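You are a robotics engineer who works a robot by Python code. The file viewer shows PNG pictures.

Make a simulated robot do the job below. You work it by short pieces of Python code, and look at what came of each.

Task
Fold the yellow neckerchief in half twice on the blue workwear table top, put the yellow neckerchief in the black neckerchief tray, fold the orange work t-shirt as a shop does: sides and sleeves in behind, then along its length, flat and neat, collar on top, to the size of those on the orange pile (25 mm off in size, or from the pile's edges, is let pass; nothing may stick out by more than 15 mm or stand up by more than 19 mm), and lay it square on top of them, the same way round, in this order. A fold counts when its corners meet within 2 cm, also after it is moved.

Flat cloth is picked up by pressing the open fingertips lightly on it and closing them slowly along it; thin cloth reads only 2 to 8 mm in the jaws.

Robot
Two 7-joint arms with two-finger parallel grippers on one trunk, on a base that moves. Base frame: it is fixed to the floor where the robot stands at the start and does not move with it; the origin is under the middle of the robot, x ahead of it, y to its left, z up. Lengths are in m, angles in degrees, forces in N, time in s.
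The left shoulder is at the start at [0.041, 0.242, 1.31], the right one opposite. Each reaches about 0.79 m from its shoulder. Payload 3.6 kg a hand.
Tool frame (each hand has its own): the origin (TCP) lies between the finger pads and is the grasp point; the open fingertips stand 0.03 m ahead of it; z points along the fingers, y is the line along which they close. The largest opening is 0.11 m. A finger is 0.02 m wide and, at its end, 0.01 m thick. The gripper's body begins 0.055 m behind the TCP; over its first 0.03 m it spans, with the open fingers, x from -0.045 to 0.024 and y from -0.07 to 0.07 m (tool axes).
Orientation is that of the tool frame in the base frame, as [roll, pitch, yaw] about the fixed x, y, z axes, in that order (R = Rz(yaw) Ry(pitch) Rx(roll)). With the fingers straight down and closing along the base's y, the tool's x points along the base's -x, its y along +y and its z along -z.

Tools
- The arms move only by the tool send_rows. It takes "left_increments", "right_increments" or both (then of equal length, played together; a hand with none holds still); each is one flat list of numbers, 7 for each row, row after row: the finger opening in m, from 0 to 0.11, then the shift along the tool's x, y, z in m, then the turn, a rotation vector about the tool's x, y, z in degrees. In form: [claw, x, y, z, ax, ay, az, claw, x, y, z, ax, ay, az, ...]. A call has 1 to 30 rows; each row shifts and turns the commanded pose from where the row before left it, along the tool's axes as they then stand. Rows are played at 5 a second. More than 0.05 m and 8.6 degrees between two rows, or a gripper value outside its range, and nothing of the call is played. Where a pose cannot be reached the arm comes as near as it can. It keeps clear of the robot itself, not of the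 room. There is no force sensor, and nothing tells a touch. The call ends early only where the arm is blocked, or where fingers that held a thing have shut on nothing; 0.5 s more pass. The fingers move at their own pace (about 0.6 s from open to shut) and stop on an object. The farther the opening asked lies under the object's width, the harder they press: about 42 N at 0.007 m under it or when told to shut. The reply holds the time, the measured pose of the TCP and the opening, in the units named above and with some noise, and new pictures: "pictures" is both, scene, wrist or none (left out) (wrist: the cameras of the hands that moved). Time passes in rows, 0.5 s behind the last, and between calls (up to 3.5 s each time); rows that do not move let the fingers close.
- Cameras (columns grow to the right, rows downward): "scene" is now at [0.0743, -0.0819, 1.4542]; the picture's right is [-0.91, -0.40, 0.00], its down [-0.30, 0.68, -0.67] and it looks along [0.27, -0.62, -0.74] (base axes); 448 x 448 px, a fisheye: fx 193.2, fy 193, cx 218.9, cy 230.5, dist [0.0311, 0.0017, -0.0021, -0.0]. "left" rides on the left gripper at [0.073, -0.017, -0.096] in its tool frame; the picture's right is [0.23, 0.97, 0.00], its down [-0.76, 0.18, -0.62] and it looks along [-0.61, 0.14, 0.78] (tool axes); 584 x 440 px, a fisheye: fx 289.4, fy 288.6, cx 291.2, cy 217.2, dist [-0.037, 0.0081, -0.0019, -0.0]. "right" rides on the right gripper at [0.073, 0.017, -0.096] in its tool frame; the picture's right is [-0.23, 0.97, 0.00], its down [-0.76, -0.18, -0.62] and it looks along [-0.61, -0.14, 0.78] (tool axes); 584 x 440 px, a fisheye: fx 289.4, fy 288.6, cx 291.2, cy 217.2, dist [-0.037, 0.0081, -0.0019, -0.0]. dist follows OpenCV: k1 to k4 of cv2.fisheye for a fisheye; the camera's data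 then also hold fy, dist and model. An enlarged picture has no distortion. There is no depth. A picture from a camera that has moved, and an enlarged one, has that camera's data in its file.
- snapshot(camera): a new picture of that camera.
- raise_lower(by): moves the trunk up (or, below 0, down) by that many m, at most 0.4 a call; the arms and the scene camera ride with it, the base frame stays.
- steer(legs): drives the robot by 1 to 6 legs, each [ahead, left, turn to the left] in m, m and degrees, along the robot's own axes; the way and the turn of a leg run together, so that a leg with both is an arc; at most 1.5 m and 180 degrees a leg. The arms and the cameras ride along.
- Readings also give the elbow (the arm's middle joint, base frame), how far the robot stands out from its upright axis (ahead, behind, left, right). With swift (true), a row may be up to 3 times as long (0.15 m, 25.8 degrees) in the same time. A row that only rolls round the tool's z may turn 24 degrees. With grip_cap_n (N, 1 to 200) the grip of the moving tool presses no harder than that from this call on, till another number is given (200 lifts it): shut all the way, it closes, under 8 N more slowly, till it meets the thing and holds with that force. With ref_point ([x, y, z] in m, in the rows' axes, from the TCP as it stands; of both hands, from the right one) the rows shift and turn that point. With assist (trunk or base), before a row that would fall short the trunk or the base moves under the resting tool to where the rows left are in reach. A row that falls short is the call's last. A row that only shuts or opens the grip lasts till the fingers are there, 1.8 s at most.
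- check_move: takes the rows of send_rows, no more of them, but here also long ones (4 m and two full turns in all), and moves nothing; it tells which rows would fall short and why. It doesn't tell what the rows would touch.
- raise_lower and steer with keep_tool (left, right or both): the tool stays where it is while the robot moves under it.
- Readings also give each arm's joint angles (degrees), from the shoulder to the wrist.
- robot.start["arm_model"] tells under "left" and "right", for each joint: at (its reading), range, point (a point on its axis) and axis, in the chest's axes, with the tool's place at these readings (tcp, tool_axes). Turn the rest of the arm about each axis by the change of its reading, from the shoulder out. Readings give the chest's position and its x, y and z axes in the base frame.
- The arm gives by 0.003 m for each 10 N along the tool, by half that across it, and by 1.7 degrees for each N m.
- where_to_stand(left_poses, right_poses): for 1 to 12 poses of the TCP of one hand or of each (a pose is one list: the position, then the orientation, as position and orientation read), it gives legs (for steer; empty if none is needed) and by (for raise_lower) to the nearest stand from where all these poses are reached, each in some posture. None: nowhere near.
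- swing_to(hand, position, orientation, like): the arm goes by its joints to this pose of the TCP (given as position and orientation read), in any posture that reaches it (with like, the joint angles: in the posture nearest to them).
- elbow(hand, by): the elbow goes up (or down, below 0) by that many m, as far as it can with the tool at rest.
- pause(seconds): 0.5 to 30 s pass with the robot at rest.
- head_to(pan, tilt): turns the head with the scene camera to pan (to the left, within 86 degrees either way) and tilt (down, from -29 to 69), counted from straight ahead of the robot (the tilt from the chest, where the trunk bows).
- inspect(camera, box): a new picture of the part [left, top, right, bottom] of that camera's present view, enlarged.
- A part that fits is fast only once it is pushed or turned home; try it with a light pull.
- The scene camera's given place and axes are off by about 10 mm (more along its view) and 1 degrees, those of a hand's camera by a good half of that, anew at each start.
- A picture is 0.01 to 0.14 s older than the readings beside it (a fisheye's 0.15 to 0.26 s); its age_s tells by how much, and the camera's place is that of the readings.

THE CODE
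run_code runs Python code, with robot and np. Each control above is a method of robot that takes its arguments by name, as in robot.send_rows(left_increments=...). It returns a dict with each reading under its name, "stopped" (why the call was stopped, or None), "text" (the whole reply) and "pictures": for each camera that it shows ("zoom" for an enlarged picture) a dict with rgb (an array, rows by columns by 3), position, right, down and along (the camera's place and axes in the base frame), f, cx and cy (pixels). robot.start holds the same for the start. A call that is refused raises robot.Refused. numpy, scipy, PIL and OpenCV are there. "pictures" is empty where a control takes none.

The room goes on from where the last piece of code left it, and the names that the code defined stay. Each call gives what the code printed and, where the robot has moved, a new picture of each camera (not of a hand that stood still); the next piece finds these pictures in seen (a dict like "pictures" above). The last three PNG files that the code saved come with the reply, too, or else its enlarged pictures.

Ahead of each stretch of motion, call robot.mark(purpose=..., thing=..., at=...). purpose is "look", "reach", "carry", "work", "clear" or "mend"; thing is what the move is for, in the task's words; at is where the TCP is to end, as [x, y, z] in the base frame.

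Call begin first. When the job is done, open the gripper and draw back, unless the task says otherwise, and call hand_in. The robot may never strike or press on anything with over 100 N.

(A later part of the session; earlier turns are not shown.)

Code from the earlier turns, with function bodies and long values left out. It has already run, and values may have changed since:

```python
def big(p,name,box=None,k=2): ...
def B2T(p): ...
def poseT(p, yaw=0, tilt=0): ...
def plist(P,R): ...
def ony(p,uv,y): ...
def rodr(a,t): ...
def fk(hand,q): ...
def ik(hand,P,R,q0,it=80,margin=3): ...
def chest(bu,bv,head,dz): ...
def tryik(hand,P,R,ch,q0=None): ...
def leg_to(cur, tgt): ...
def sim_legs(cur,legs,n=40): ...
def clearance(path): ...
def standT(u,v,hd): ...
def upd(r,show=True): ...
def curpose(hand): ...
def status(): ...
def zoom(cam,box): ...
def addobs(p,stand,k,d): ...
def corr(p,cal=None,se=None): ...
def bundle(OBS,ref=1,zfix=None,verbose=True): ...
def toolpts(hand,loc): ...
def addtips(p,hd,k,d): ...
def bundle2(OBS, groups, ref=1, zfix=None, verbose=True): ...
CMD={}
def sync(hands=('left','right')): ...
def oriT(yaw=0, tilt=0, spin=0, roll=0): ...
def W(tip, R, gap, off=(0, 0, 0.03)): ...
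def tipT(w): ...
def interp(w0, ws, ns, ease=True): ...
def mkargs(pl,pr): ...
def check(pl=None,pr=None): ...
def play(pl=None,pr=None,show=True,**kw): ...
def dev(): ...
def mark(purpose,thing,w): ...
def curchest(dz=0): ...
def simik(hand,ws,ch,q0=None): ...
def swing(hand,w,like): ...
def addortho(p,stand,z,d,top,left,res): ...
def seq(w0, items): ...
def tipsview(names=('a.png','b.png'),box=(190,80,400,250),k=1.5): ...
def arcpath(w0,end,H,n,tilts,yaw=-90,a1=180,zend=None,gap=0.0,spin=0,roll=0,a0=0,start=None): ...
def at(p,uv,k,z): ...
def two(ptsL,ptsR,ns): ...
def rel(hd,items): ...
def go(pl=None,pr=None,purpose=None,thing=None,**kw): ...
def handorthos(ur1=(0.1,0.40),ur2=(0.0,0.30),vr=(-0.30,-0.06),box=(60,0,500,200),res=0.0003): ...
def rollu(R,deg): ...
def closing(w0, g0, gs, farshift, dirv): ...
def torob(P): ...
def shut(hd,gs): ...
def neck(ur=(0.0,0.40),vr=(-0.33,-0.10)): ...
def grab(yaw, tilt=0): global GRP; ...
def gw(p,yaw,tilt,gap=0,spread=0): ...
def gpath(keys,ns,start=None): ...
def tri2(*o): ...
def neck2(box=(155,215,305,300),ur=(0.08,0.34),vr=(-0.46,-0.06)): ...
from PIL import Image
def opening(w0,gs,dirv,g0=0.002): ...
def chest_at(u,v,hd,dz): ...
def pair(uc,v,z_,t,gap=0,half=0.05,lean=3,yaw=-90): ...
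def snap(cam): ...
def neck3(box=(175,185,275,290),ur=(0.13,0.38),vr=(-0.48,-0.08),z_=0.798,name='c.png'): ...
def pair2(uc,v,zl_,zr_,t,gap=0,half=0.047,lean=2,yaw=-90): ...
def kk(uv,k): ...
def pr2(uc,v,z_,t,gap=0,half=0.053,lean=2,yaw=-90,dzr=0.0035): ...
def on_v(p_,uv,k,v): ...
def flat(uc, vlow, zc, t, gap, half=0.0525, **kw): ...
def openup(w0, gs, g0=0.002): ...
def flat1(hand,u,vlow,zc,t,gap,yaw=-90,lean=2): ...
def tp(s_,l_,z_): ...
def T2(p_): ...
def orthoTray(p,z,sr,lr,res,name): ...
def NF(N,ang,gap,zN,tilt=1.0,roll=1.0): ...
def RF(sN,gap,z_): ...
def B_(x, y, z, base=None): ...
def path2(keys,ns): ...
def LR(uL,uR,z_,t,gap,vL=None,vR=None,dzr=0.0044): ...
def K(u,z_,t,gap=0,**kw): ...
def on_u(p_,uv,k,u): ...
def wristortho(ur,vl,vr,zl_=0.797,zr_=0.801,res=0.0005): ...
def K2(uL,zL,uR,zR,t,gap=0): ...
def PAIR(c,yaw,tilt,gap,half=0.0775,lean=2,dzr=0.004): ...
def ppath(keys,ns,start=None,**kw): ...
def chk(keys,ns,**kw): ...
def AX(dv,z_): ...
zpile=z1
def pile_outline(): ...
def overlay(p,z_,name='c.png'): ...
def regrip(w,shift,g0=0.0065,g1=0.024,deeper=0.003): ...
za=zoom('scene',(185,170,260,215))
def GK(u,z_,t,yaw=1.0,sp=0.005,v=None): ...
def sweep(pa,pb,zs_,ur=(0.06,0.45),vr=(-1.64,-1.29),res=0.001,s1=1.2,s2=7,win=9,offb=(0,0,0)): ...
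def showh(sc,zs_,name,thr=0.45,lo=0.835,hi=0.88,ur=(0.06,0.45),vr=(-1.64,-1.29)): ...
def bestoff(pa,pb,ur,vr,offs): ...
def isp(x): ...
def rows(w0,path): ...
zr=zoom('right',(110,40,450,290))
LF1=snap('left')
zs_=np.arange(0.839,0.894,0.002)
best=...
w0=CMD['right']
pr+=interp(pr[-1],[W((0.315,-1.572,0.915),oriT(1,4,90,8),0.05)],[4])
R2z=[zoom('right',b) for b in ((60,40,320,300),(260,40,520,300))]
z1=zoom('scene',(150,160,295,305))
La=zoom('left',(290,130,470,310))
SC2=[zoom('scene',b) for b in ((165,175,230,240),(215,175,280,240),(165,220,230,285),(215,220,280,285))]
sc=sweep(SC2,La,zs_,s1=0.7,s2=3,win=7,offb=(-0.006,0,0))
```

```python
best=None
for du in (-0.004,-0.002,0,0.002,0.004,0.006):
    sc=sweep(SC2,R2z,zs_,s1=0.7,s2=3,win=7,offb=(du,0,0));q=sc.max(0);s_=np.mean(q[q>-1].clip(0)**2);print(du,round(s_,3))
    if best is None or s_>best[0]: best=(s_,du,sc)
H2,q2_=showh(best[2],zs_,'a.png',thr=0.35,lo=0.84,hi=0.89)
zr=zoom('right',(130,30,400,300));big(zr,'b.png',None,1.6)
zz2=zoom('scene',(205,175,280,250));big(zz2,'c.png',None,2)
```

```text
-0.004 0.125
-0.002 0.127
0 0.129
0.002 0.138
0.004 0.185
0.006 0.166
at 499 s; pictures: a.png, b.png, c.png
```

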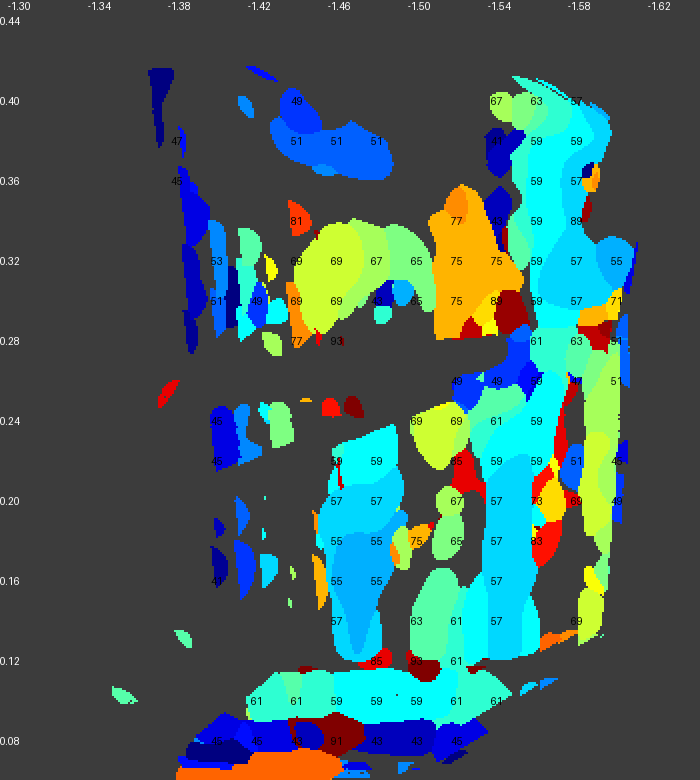

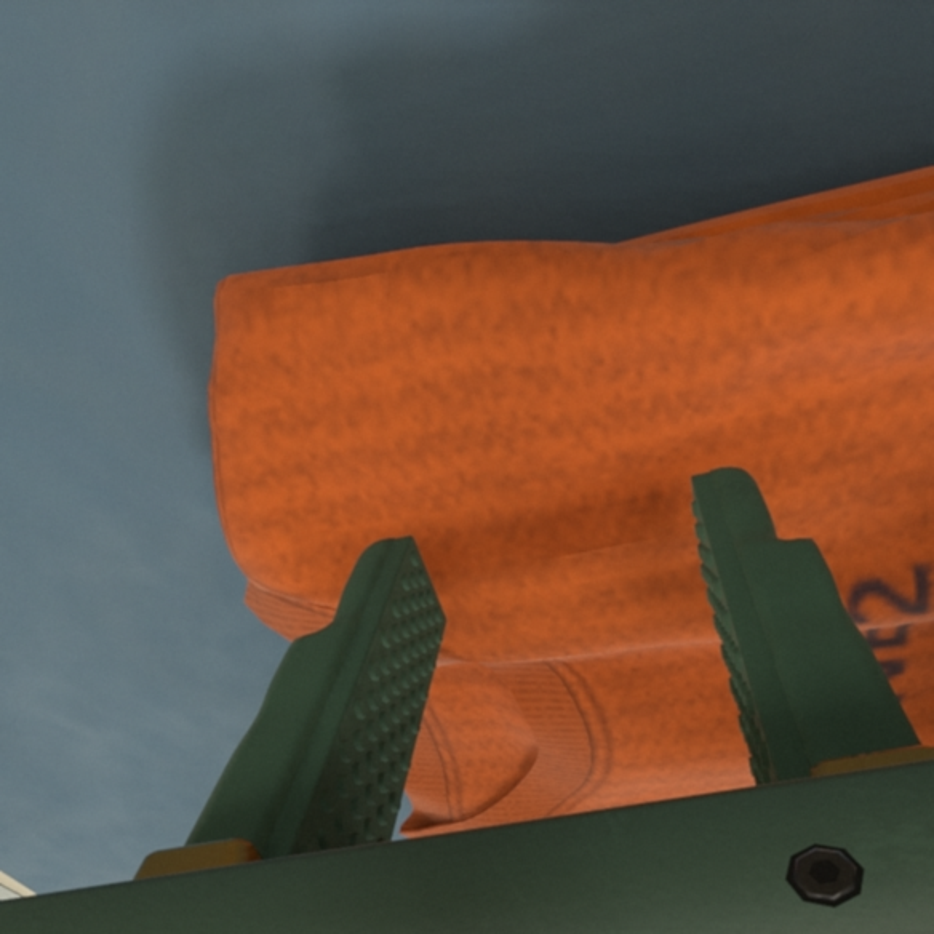

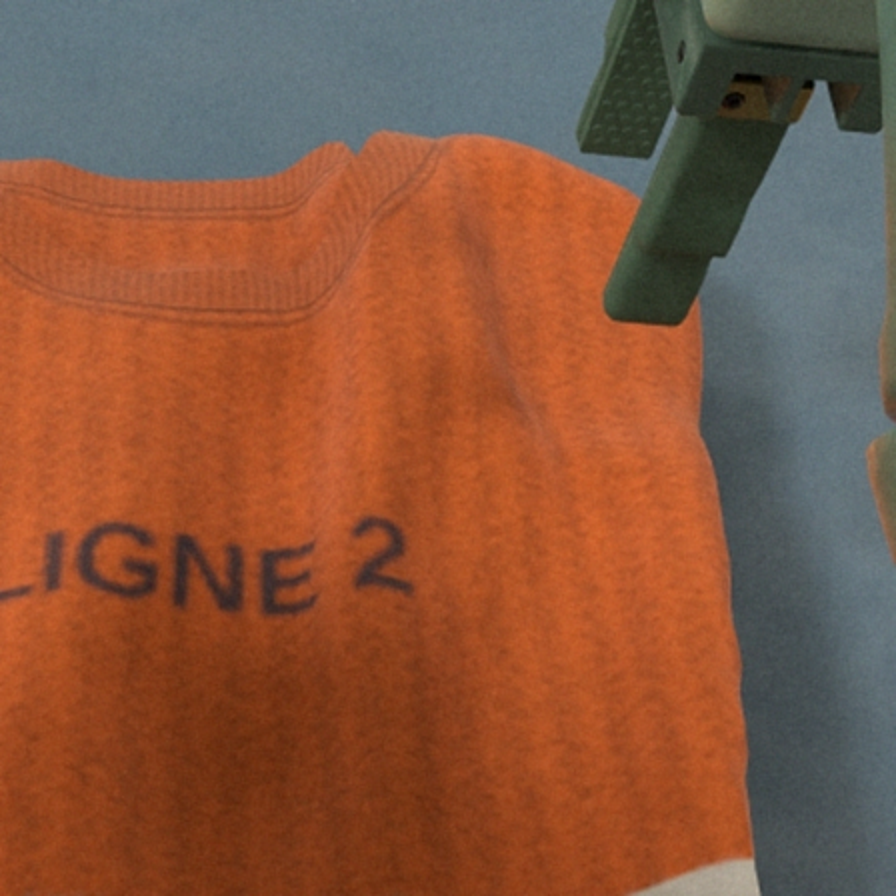

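```python
Rp=oriT(-2,0.5,90,4)
pr=interp(CMD['right'],[W((0.322,-1.527,0.888),Rp,0.06),W((0.322,-1.524,0.868),Rp,0.06),W((0.322,-1.524,0.851),Rp,0.06)],[4,3,4])
r=go(None,pr,'work','ridge in the orange work t-shirt, patted flat')
zr=zoom('right',(110,40,450,290));big(zr,'a.png',None,1.5)
z1=zoom('scene',(150,160,295,305));overlay(z1,0.858);big(z1,'b.png',None,2)
```

```text
NOTE ["right joints allow a turn about the tool's z of: [200.0, -150.0]"]
t 501.3 base T [-0.2948 -1.4673] 0.8 chest z 1.1752
left tcp [ 0.1587 -1.3286  0.968 ] tip [ 0.1691 -1.3293  0.9399] z [ 0.35 -0.02 -0.94] y [0.94 0.02 0.35] gap 0.0 q [ 106   39 -103  124   96  -92   26] elb [ 0.03 -1.05  1.2 ]
right tcp [ 0.3212 -1.5252  0.8816] tip [ 0.3217 -1.5232  0.8517] z [ 0.01  0.07 -1.  ] y [-1.    0.03 -0.01] gap 0.0601 q [  64  -13  -11   49   52 -130  -22] elb [ 0.05 -1.63  1.02]
 dev left [-0.4  0.1 -0.2] [0. 0. 0.]
 dev right [-0.3  0.8  0.7] [-0.1 -0.2  0.1]
at 502 s; pictures: scene, right, a.png, c.png, b.png
```

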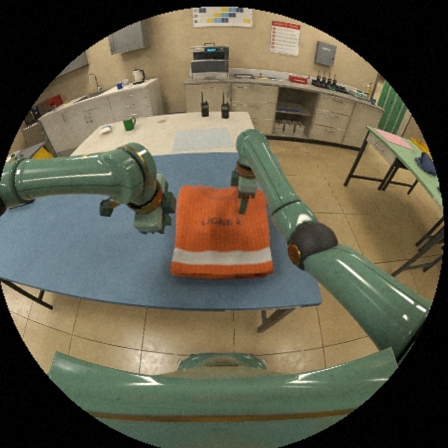

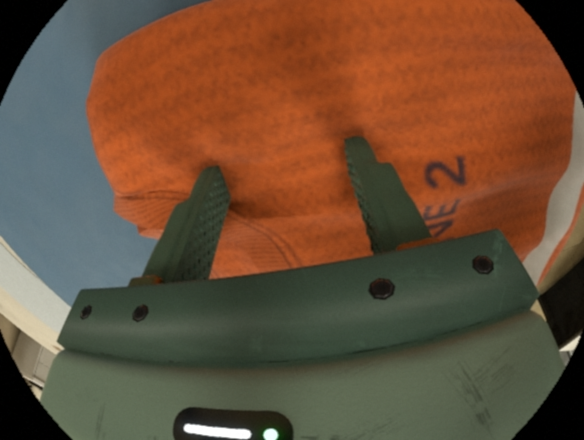

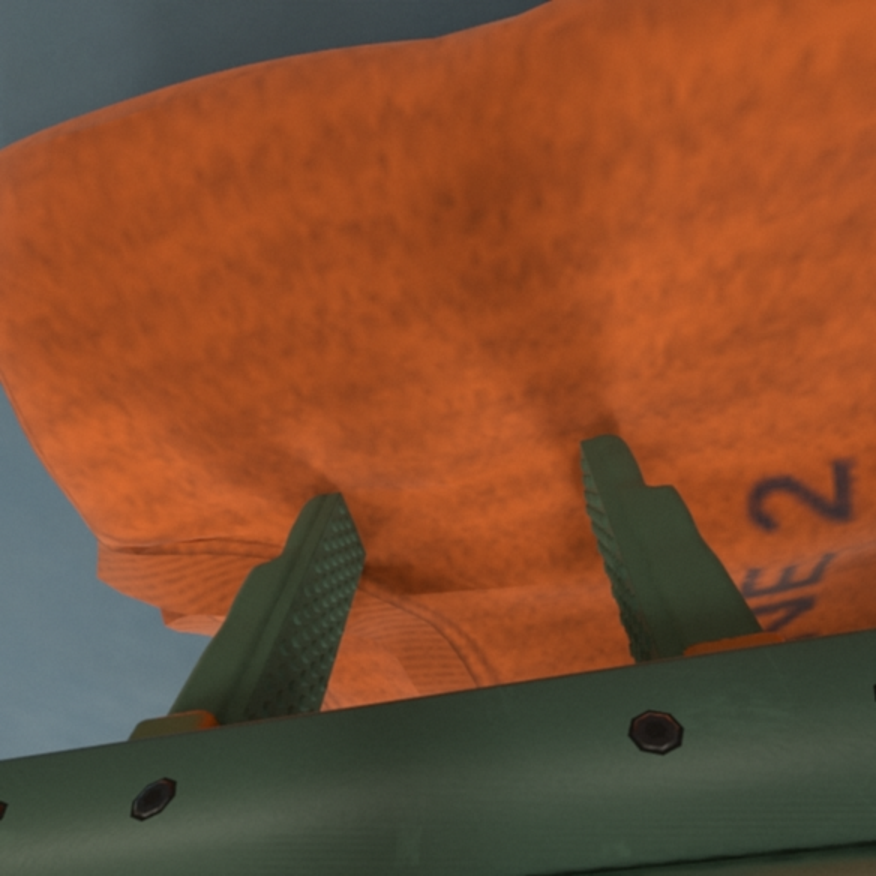

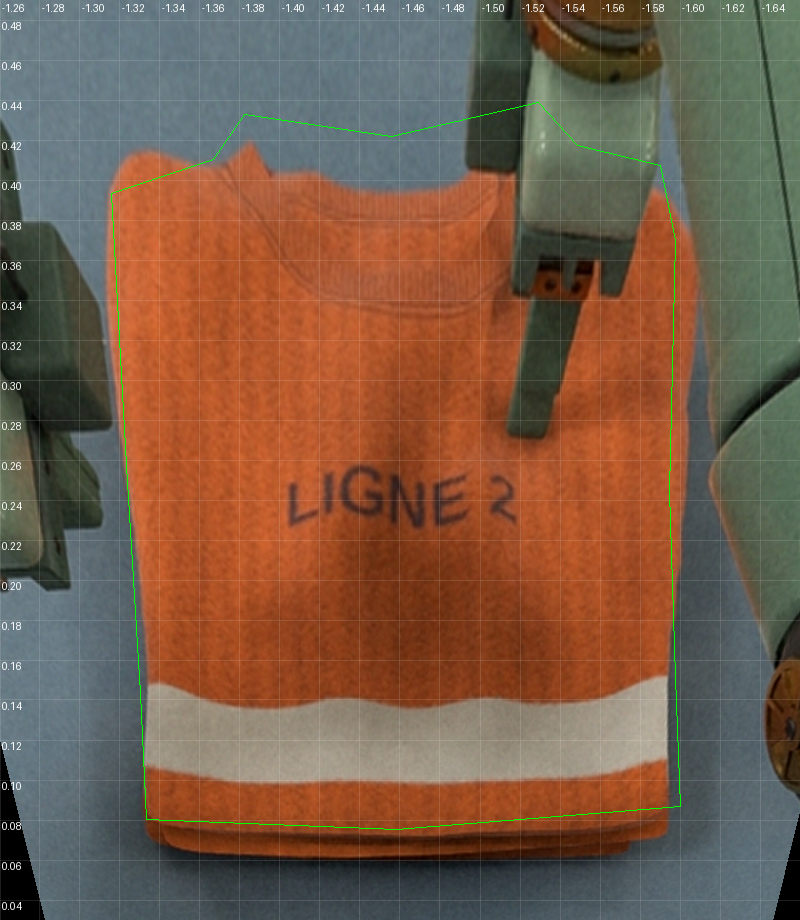

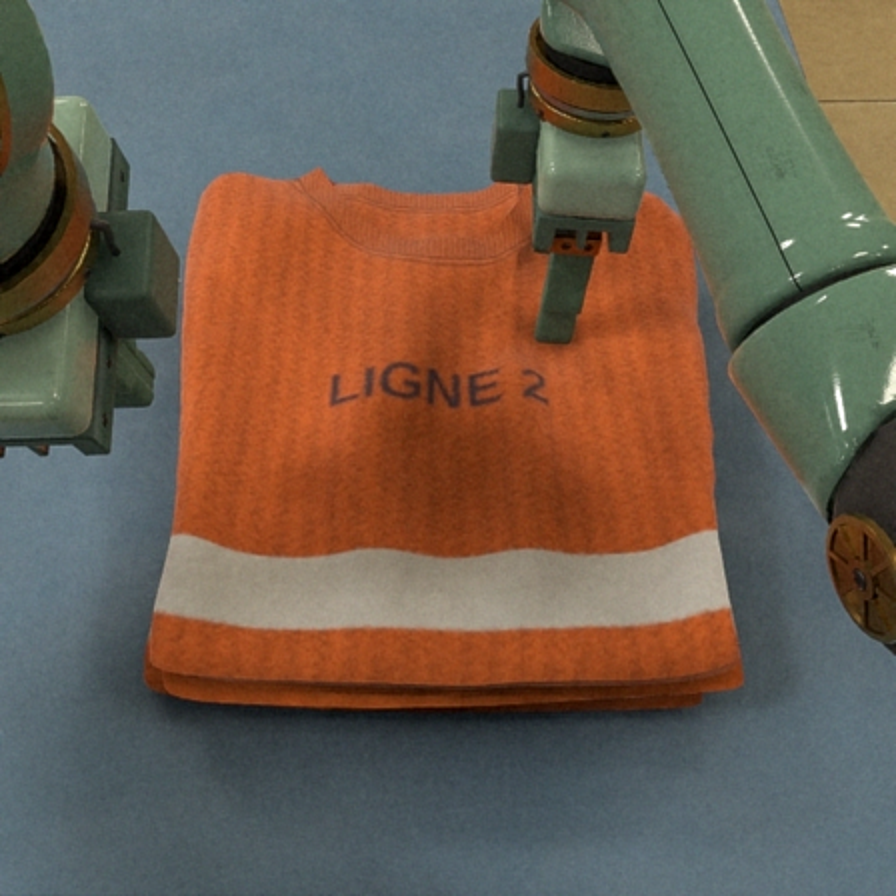

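```python
La=zoom('left',(290,130,470,310));big(La,'b.png',None,1.5)
SC2=[zoom('scene',b) for b in ((165,175,230,240),(215,175,280,240),(165,220,230,285),(215,220,280,285))]
sc=sweep(SC2,La,zs_,s1=0.7,s2=3,win=7,offb=(-0.006,0,0));H1,q1_=showh(sc,zs_,'a.png',thr=0.3)
R3z=[zoom('right',b) for b in ((60,0,340,280),(260,0,540,280))]
best=None
for du in (0,0.002,0.004,0.006):
    sc=sweep(SC2,R3z,zs_,s1=0.7,s2=3,win=7,offb=(du,0,0));q=sc.max(0);s_=np.mean(q[q>-1].clip(0)**2);print(du,round(s_,3))
    if best is None or s_>best[0]: best=(s_,du,sc)
H2,q2_=showh(best[2],zs_,'c.png',thr=0.35,lo=0.84,hi=0.89)
```

```text
0 0.138
0.002 0.15
0.004 0.18
0.006 0.195
at 508 s; pictures: b.png, a.png, c.png
```

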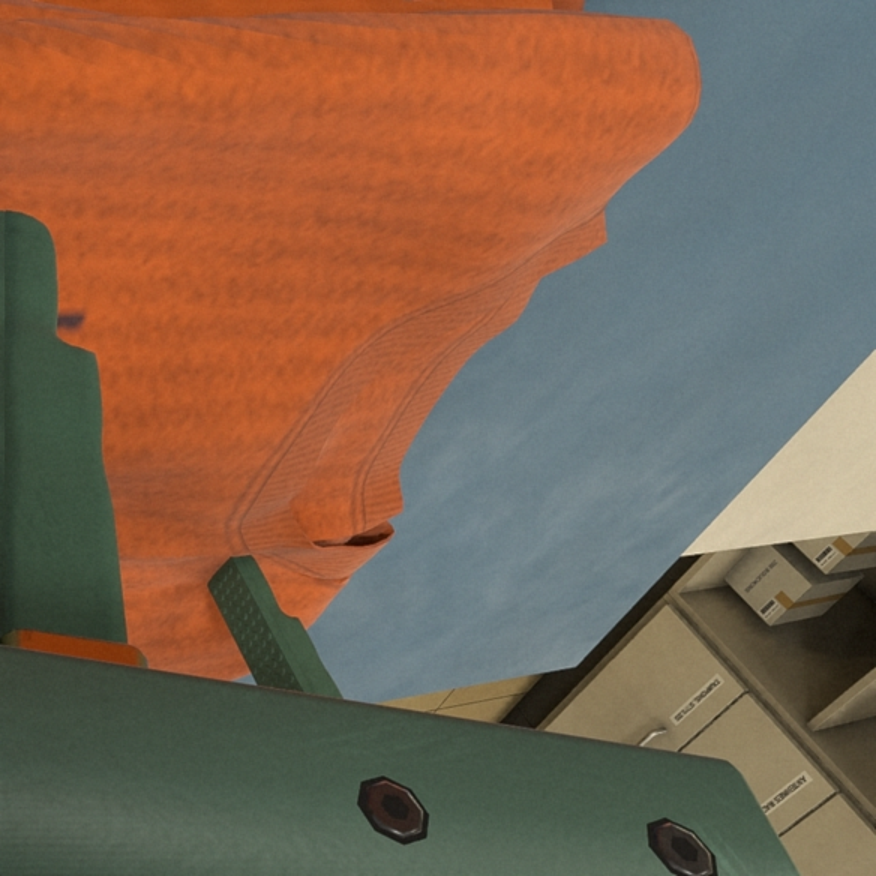

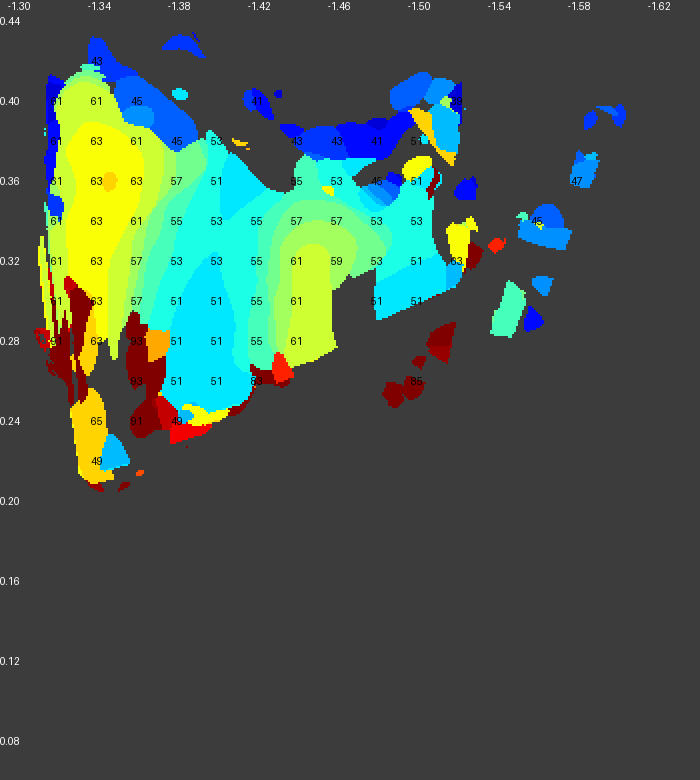

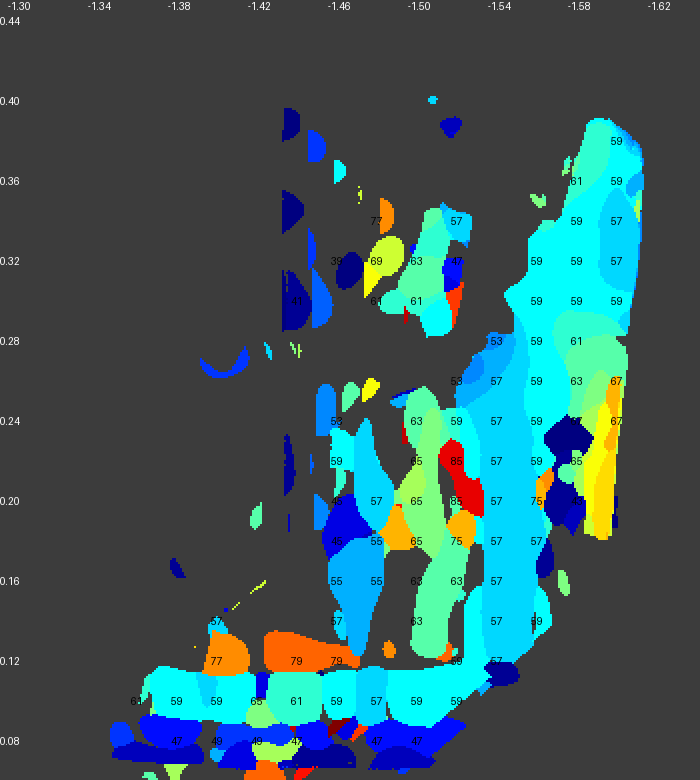

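```python
w0=CMD['right']
pr=seq(w0,[((0,0.0015,-0.0005),0.06),((0,0.004,-0.0005),0.06),((0,0.006,-0.0005),0.06),((0,0.0065,0.002),0.06),((0,0.0065,0.006),0.06),((0,0.006,0.013),0.06),((0,0.005,0.023),0.06)])
pr+=interp(pr[-1],[W((0.305,-1.55,0.918),oriT(1,4,90,8),0.06)],[4])
r=go(None,pr,'work','ridge in the orange work t-shirt, patted flat')
R4z=[zoom('right',b) for b in ((60,20,320,280),(260,20,520,280))]
z1=zoom('scene',(150,160,295,305));overlay(z1,0.858);big(z1,'b.png',None,2)
SC2=[zoom('scene',b) for b in ((165,175,230,240),(215,175,280,240),(165,220,230,285),(215,220,280,285))]
sc=sweep(SC2,R4z,zs_,s1=0.7,s2=3,win=7,offb=(0.0045,0,0));H2,q2_=showh(sc,zs_,'a.png',thr=0.35,lo=0.84,hi=0.89)
```

```text
NOTE ["right joints allow a turn about the tool's z of: [190.0, -170.0]"]
t 510.2 base T [-0.2948 -1.4673] 0.8 chest z 1.1741
left tcp [ 0.159  -1.3284  0.9678] tip [ 0.1693 -1.3292  0.9396] z [ 0.34 -0.02 -0.94] y [0.94 0.02 0.34] gap 0.0 q [ 107   39 -103  125   97  -92   26] elb [ 0.03 -1.05  1.2 ]
right tcp [ 0.3029 -1.553   0.947 ] tip [ 0.3047 -1.5488  0.9173] z [ 0.06  0.14 -0.99] y [-1.   -0.02 -0.06] gap 0.0601 q [  61  -11   -8   70   78 -161   -3] elb [ 0.04 -1.64  1.  ]
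 dev left [-0.1  0.2 -0.4] [-0.   0.1 -0. ]
 dev right [-0.3  1.2 -0.7] [-0.1  0.3  0.2]
at 510 s; pictures: scene, right, c.png, b.png, a.png
```

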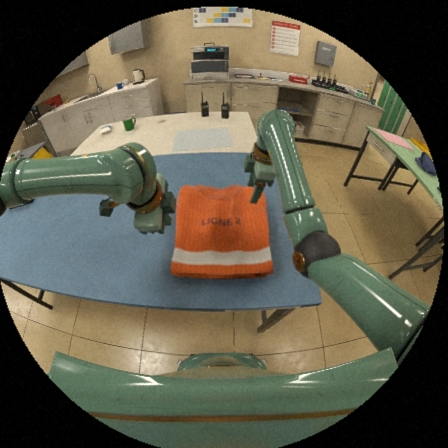

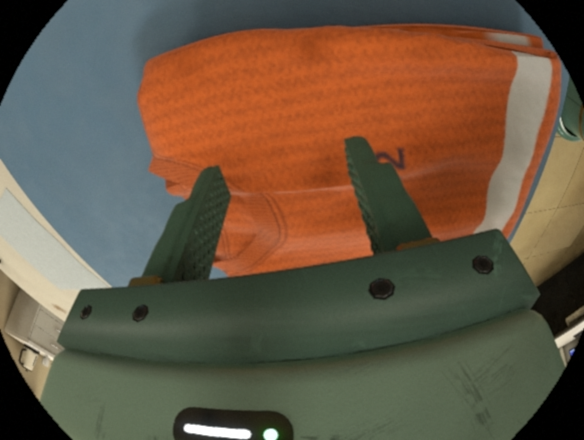

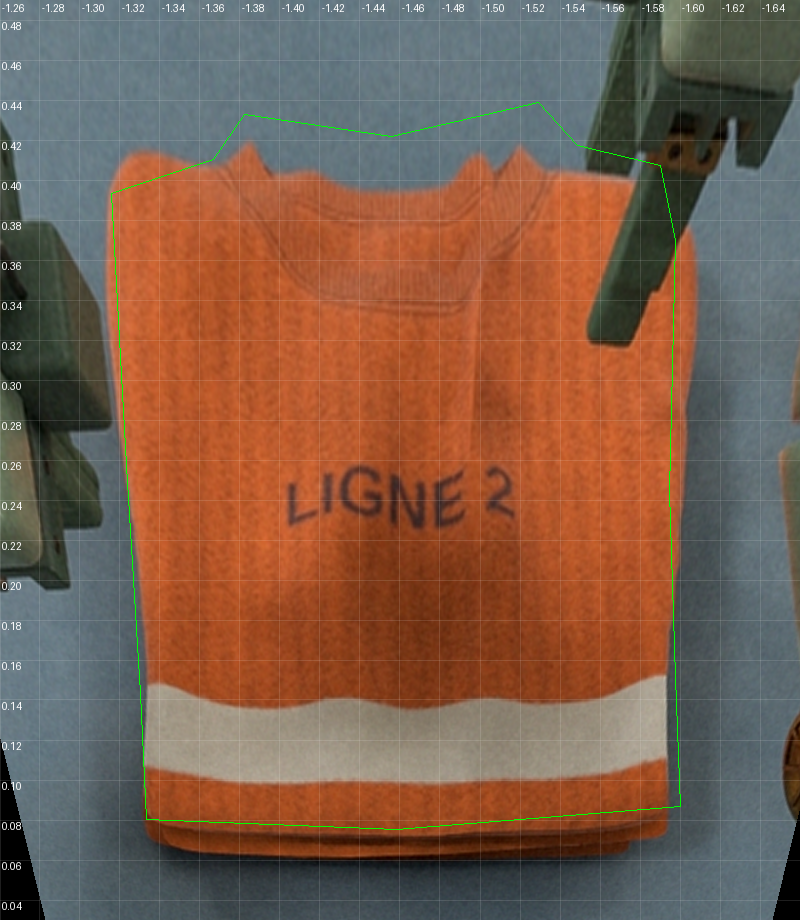

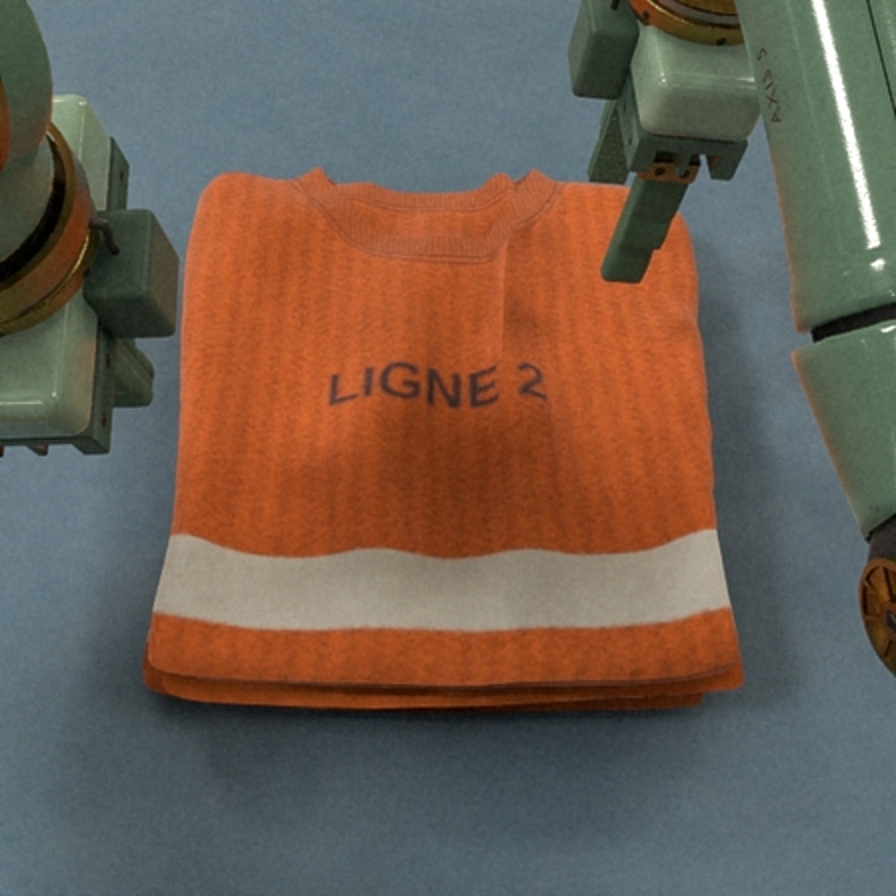

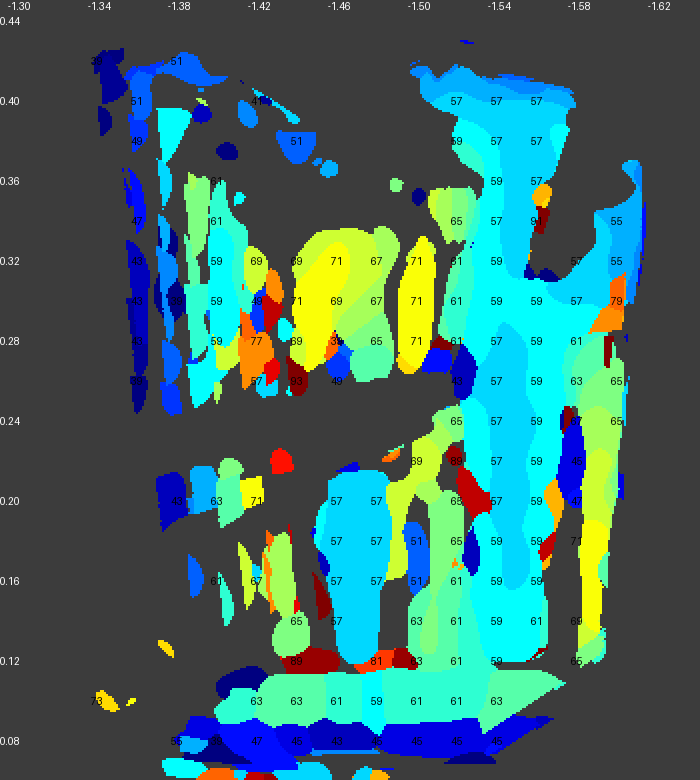

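```python
Rp=oriT(1,0.5,90,5)
pr=interp(CMD['right'],[W((0.333,-1.578,0.878),Rp,0.055),W((0.335,-1.58,0.8472),Rp,0.055)],[4,4])
pr+=seq(pr[-1],[((0,0.001,0),0.055),((0,0.004,0.0002),0.055),((0,0.008,0.0003),0.055),((0,0.0115,0.0004),0.055),((0,0.013,0.0004),0.055)])
r=go(None,pr,'mend','right shoulder of the orange work t-shirt, in line with the pile')
zr=zoom('right',(110,40,450,290));big(zr,'a.png',None,1.5)
z1=zoom('scene',(150,160,295,305));overlay(z1,0.858);big(z1,'b.png',None,2)
```

```text
NOTE ["right joints allow a turn about the tool's z of: [220.0, -150.0]"]
t 513.0 base T [-0.2948 -1.4674] 0.8 chest z 1.1741
left tcp [ 0.1587 -1.3289  0.968 ] tip [ 0.169  -1.3297  0.9399] z [ 0.35 -0.02 -0.94] y [0.94 0.02 0.35] gap 0.0 q [ 107   39 -103  125   97  -92   26] elb [ 0.03 -1.05  1.2 ]
right tcp [ 0.3351 -1.5705  0.8785] tip [ 0.3353 -1.5681  0.8486] z [ 0.01  0.08 -1.  ] y [-1.   -0.02 -0.01] gap 0.054 q [  67   -5  -18   47   63 -128  -27] elb [ 0.06 -1.67  1.03]
 dev left [-0.4 -0.3 -0.2] [0. 0. 0.]
 dev right [ 0.3 -1.1  1. ] [-0.5  0.1 -0. ]
at 514 s; pictures: scene, right, a.png, c.png, b.png
```

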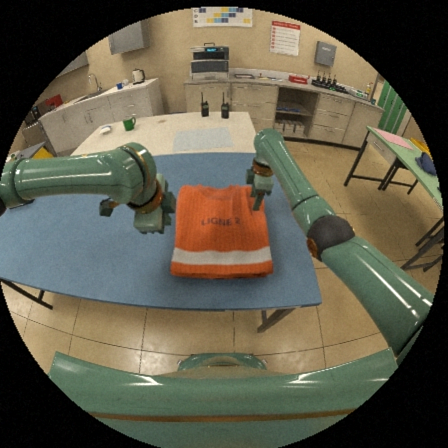

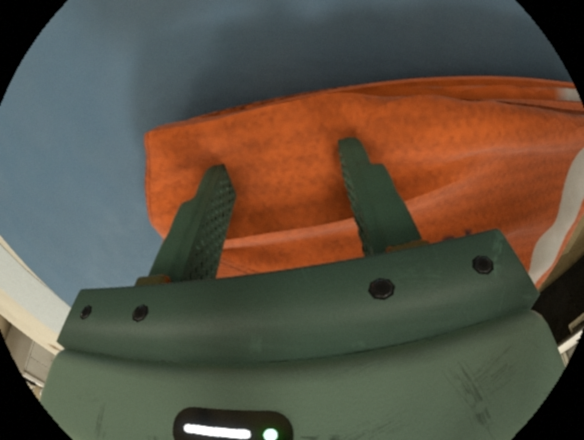

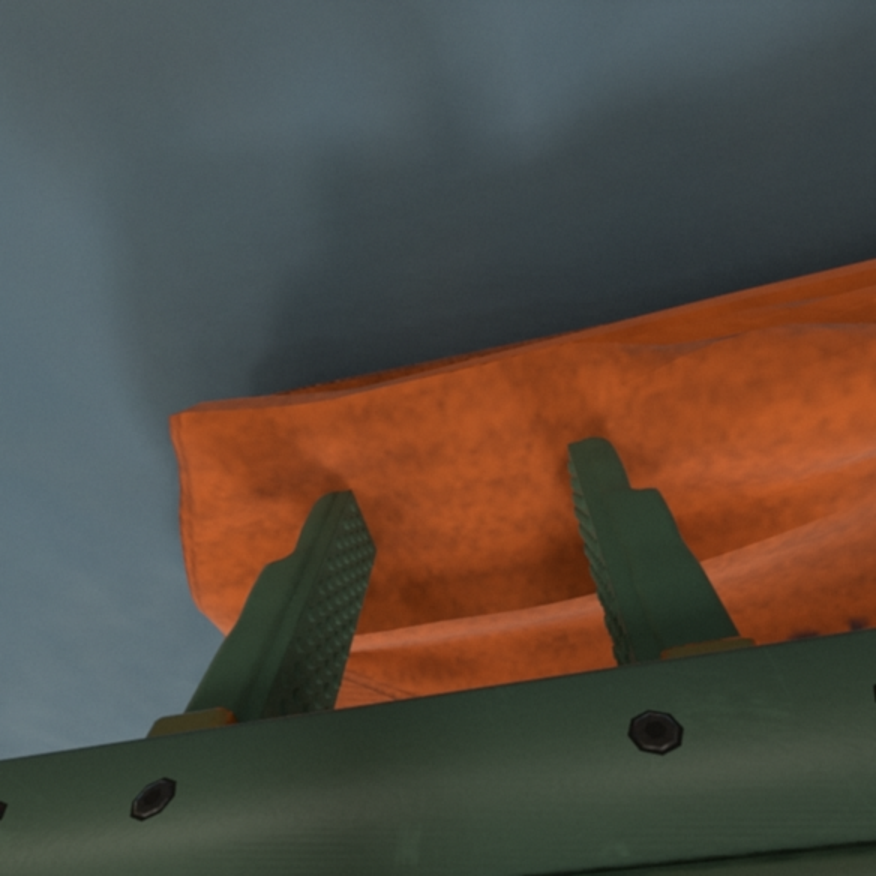

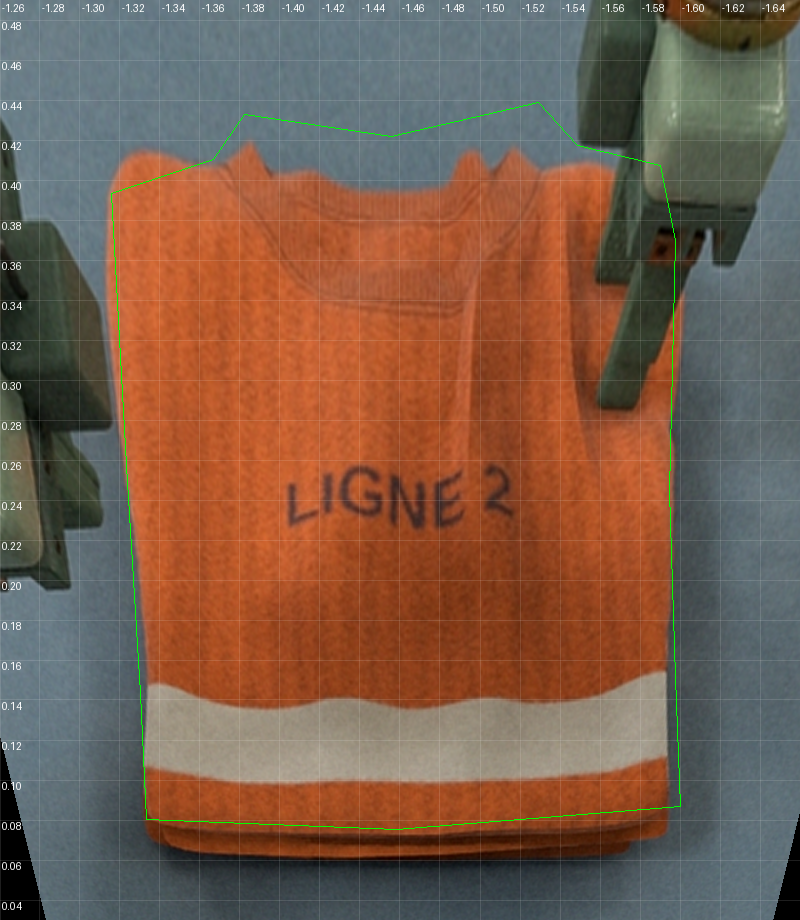

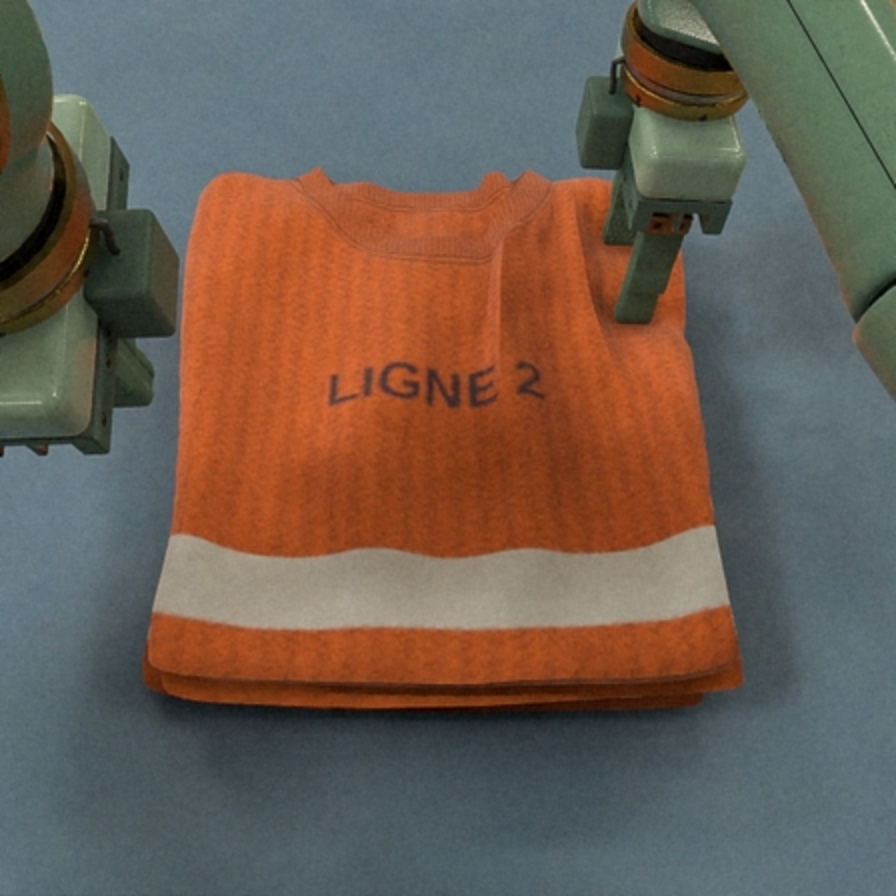

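```python
w0=CMD['right']
pr=seq(w0,[((0,0.0005,0.002),0.055),((0,0.001,0.006),0.055),((0,0.001,0.012),0.055),((0,0,0.021),0.055)])
pr+=interp(pr[-1],[W((0.275,-1.572,0.918),oriT(1,8,90,6),0.07)],[5])
r=go(None,pr,'clear','orange work t-shirt')
R5z=[zoom('right',b) for b in ((60,20,320,280),(260,20,520,280))]
z1=zoom('scene',(150,160,295,305));overlay(z1,0.858);big(z1,'b.png',None,2)
SC2=[zoom('scene',b) for b in ((165,175,230,240),(215,175,280,240),(165,220,230,285),(215,220,280,285))]
sc=sweep(SC2,R5z,zs_,s1=0.7,s2=3,win=7,offb=(0.0045,0,0));H2,q2_=showh(sc,zs_,'a.png',thr=0.35,lo=0.84,hi=0.89)
```

```text
NOTE ["right joints allow a turn about the tool's z of: [160.0, -180.0]"]
t 517.8 base T [-0.2948 -1.4673] 0.8 chest z 1.1745
left tcp [ 0.1588 -1.3287  0.968 ] tip [ 0.1691 -1.3294  0.9399] z [ 0.35 -0.02 -0.94] y [0.94 0.02 0.35] gap 0.0 q [ 106   39 -103  124   97  -92   26] elb [ 0.03 -1.05  1.2 ]
right tcp [ 0.2708 -1.5742  0.9473] tip [ 0.2749 -1.5711  0.9177] z [ 0.14  0.1  -0.99] y [-0.99 -0.02 -0.14] gap 0.0706 q [  56    4  -25   87  100 -163   15] elb [ 0.03 -1.71  0.98]
 dev left [-0.3 -0.  -0.2] [0. 0. 0.]
 dev right [-0.1  0.9 -0.3] [-0.2 -0.1 -0. ]
at 518 s; pictures: scene, right, c.png, b.png, a.png
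```

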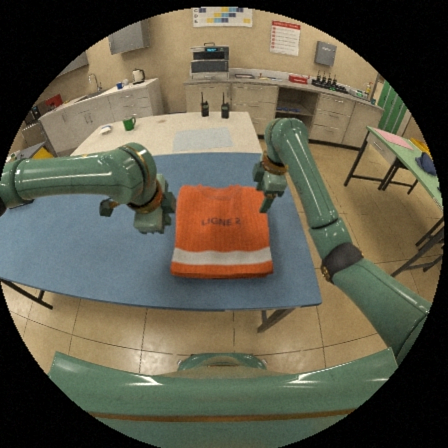

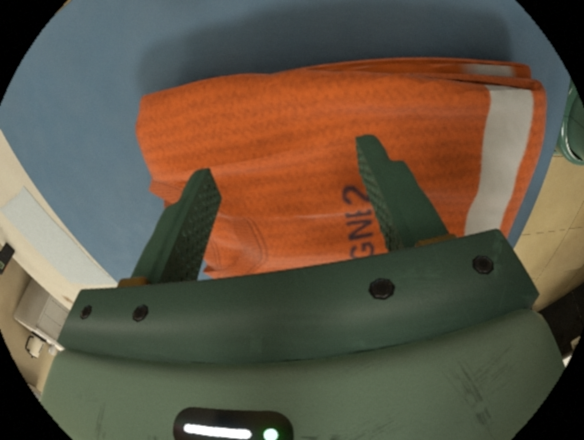

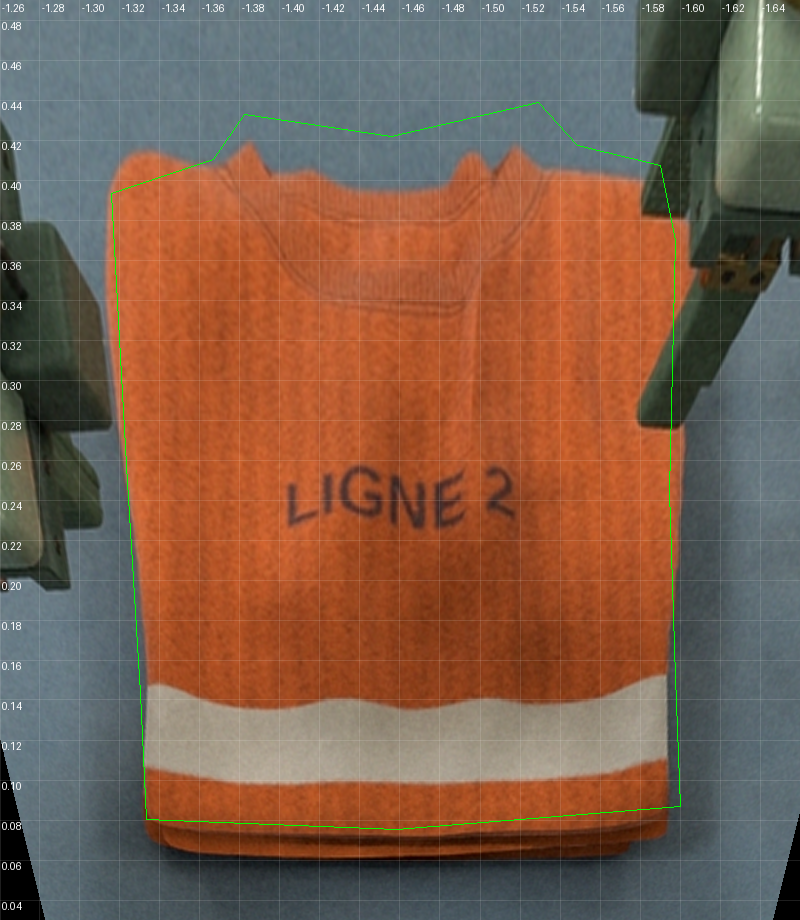

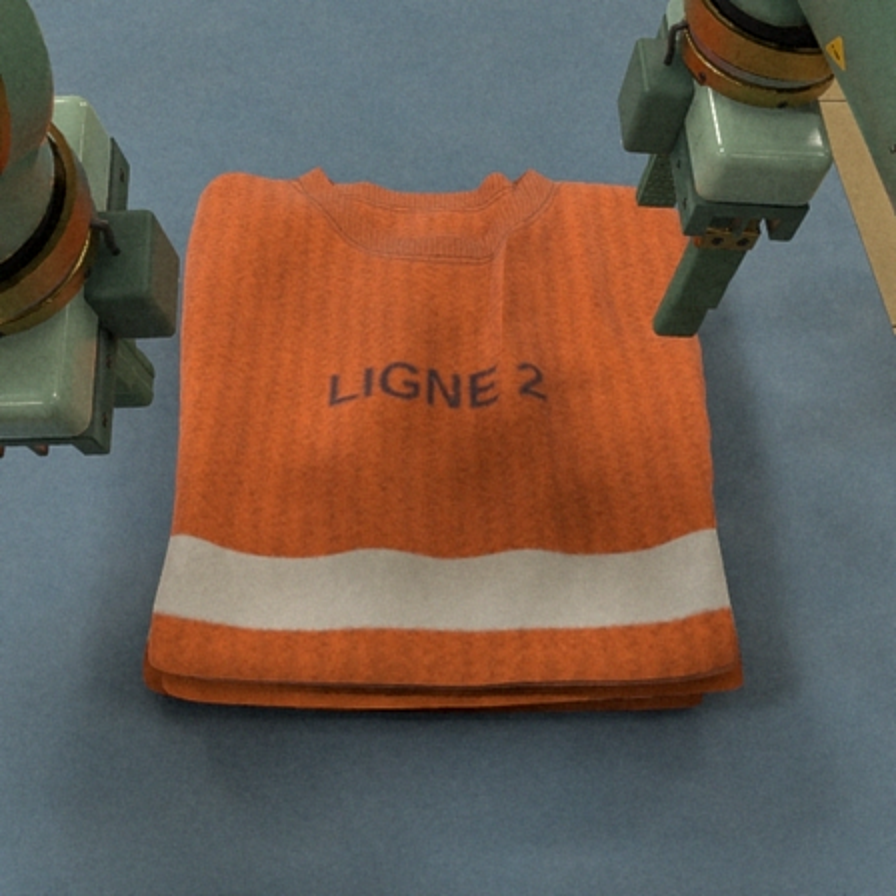

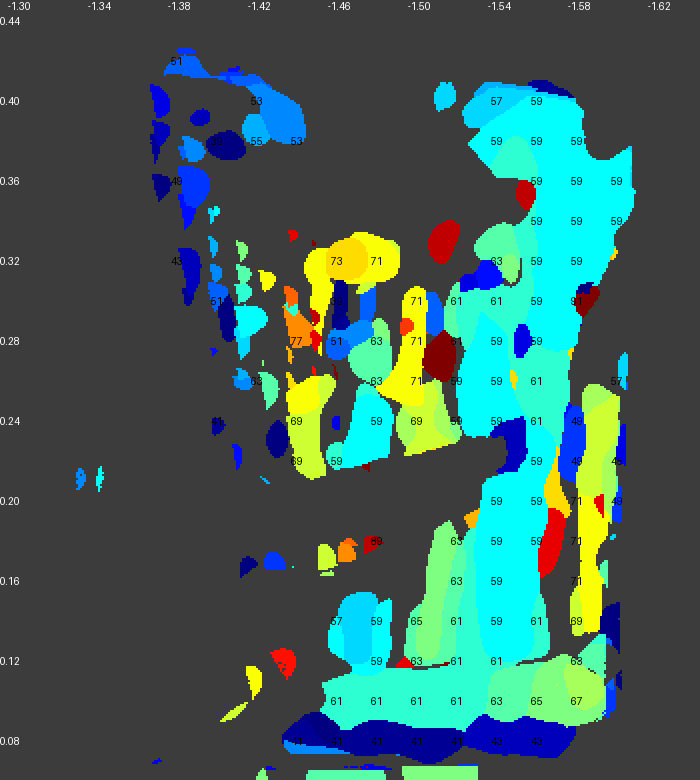

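```python
overlay(zpile,0.832,'a.png')
overlay(za,0.832,'b.png')
I=Image.new('RGB',(1168,1168))
a1=zoom('right',(110,40,330,260));a2=zoom('right',(330,20,560,250));a3=zoom('left',(110,50,300,240));a4=zoom('left',(280,60,470,250))
for i,p_ in enumerate((a1,a2,a3,a4)): I.paste(Image.fromarray(p_['rgb']).resize((584,584)),((i%2)*584,(i//2)*584))
I.save('c.png')
```

```text
at 518 s; pictures: a.png, b.png, c.png
```

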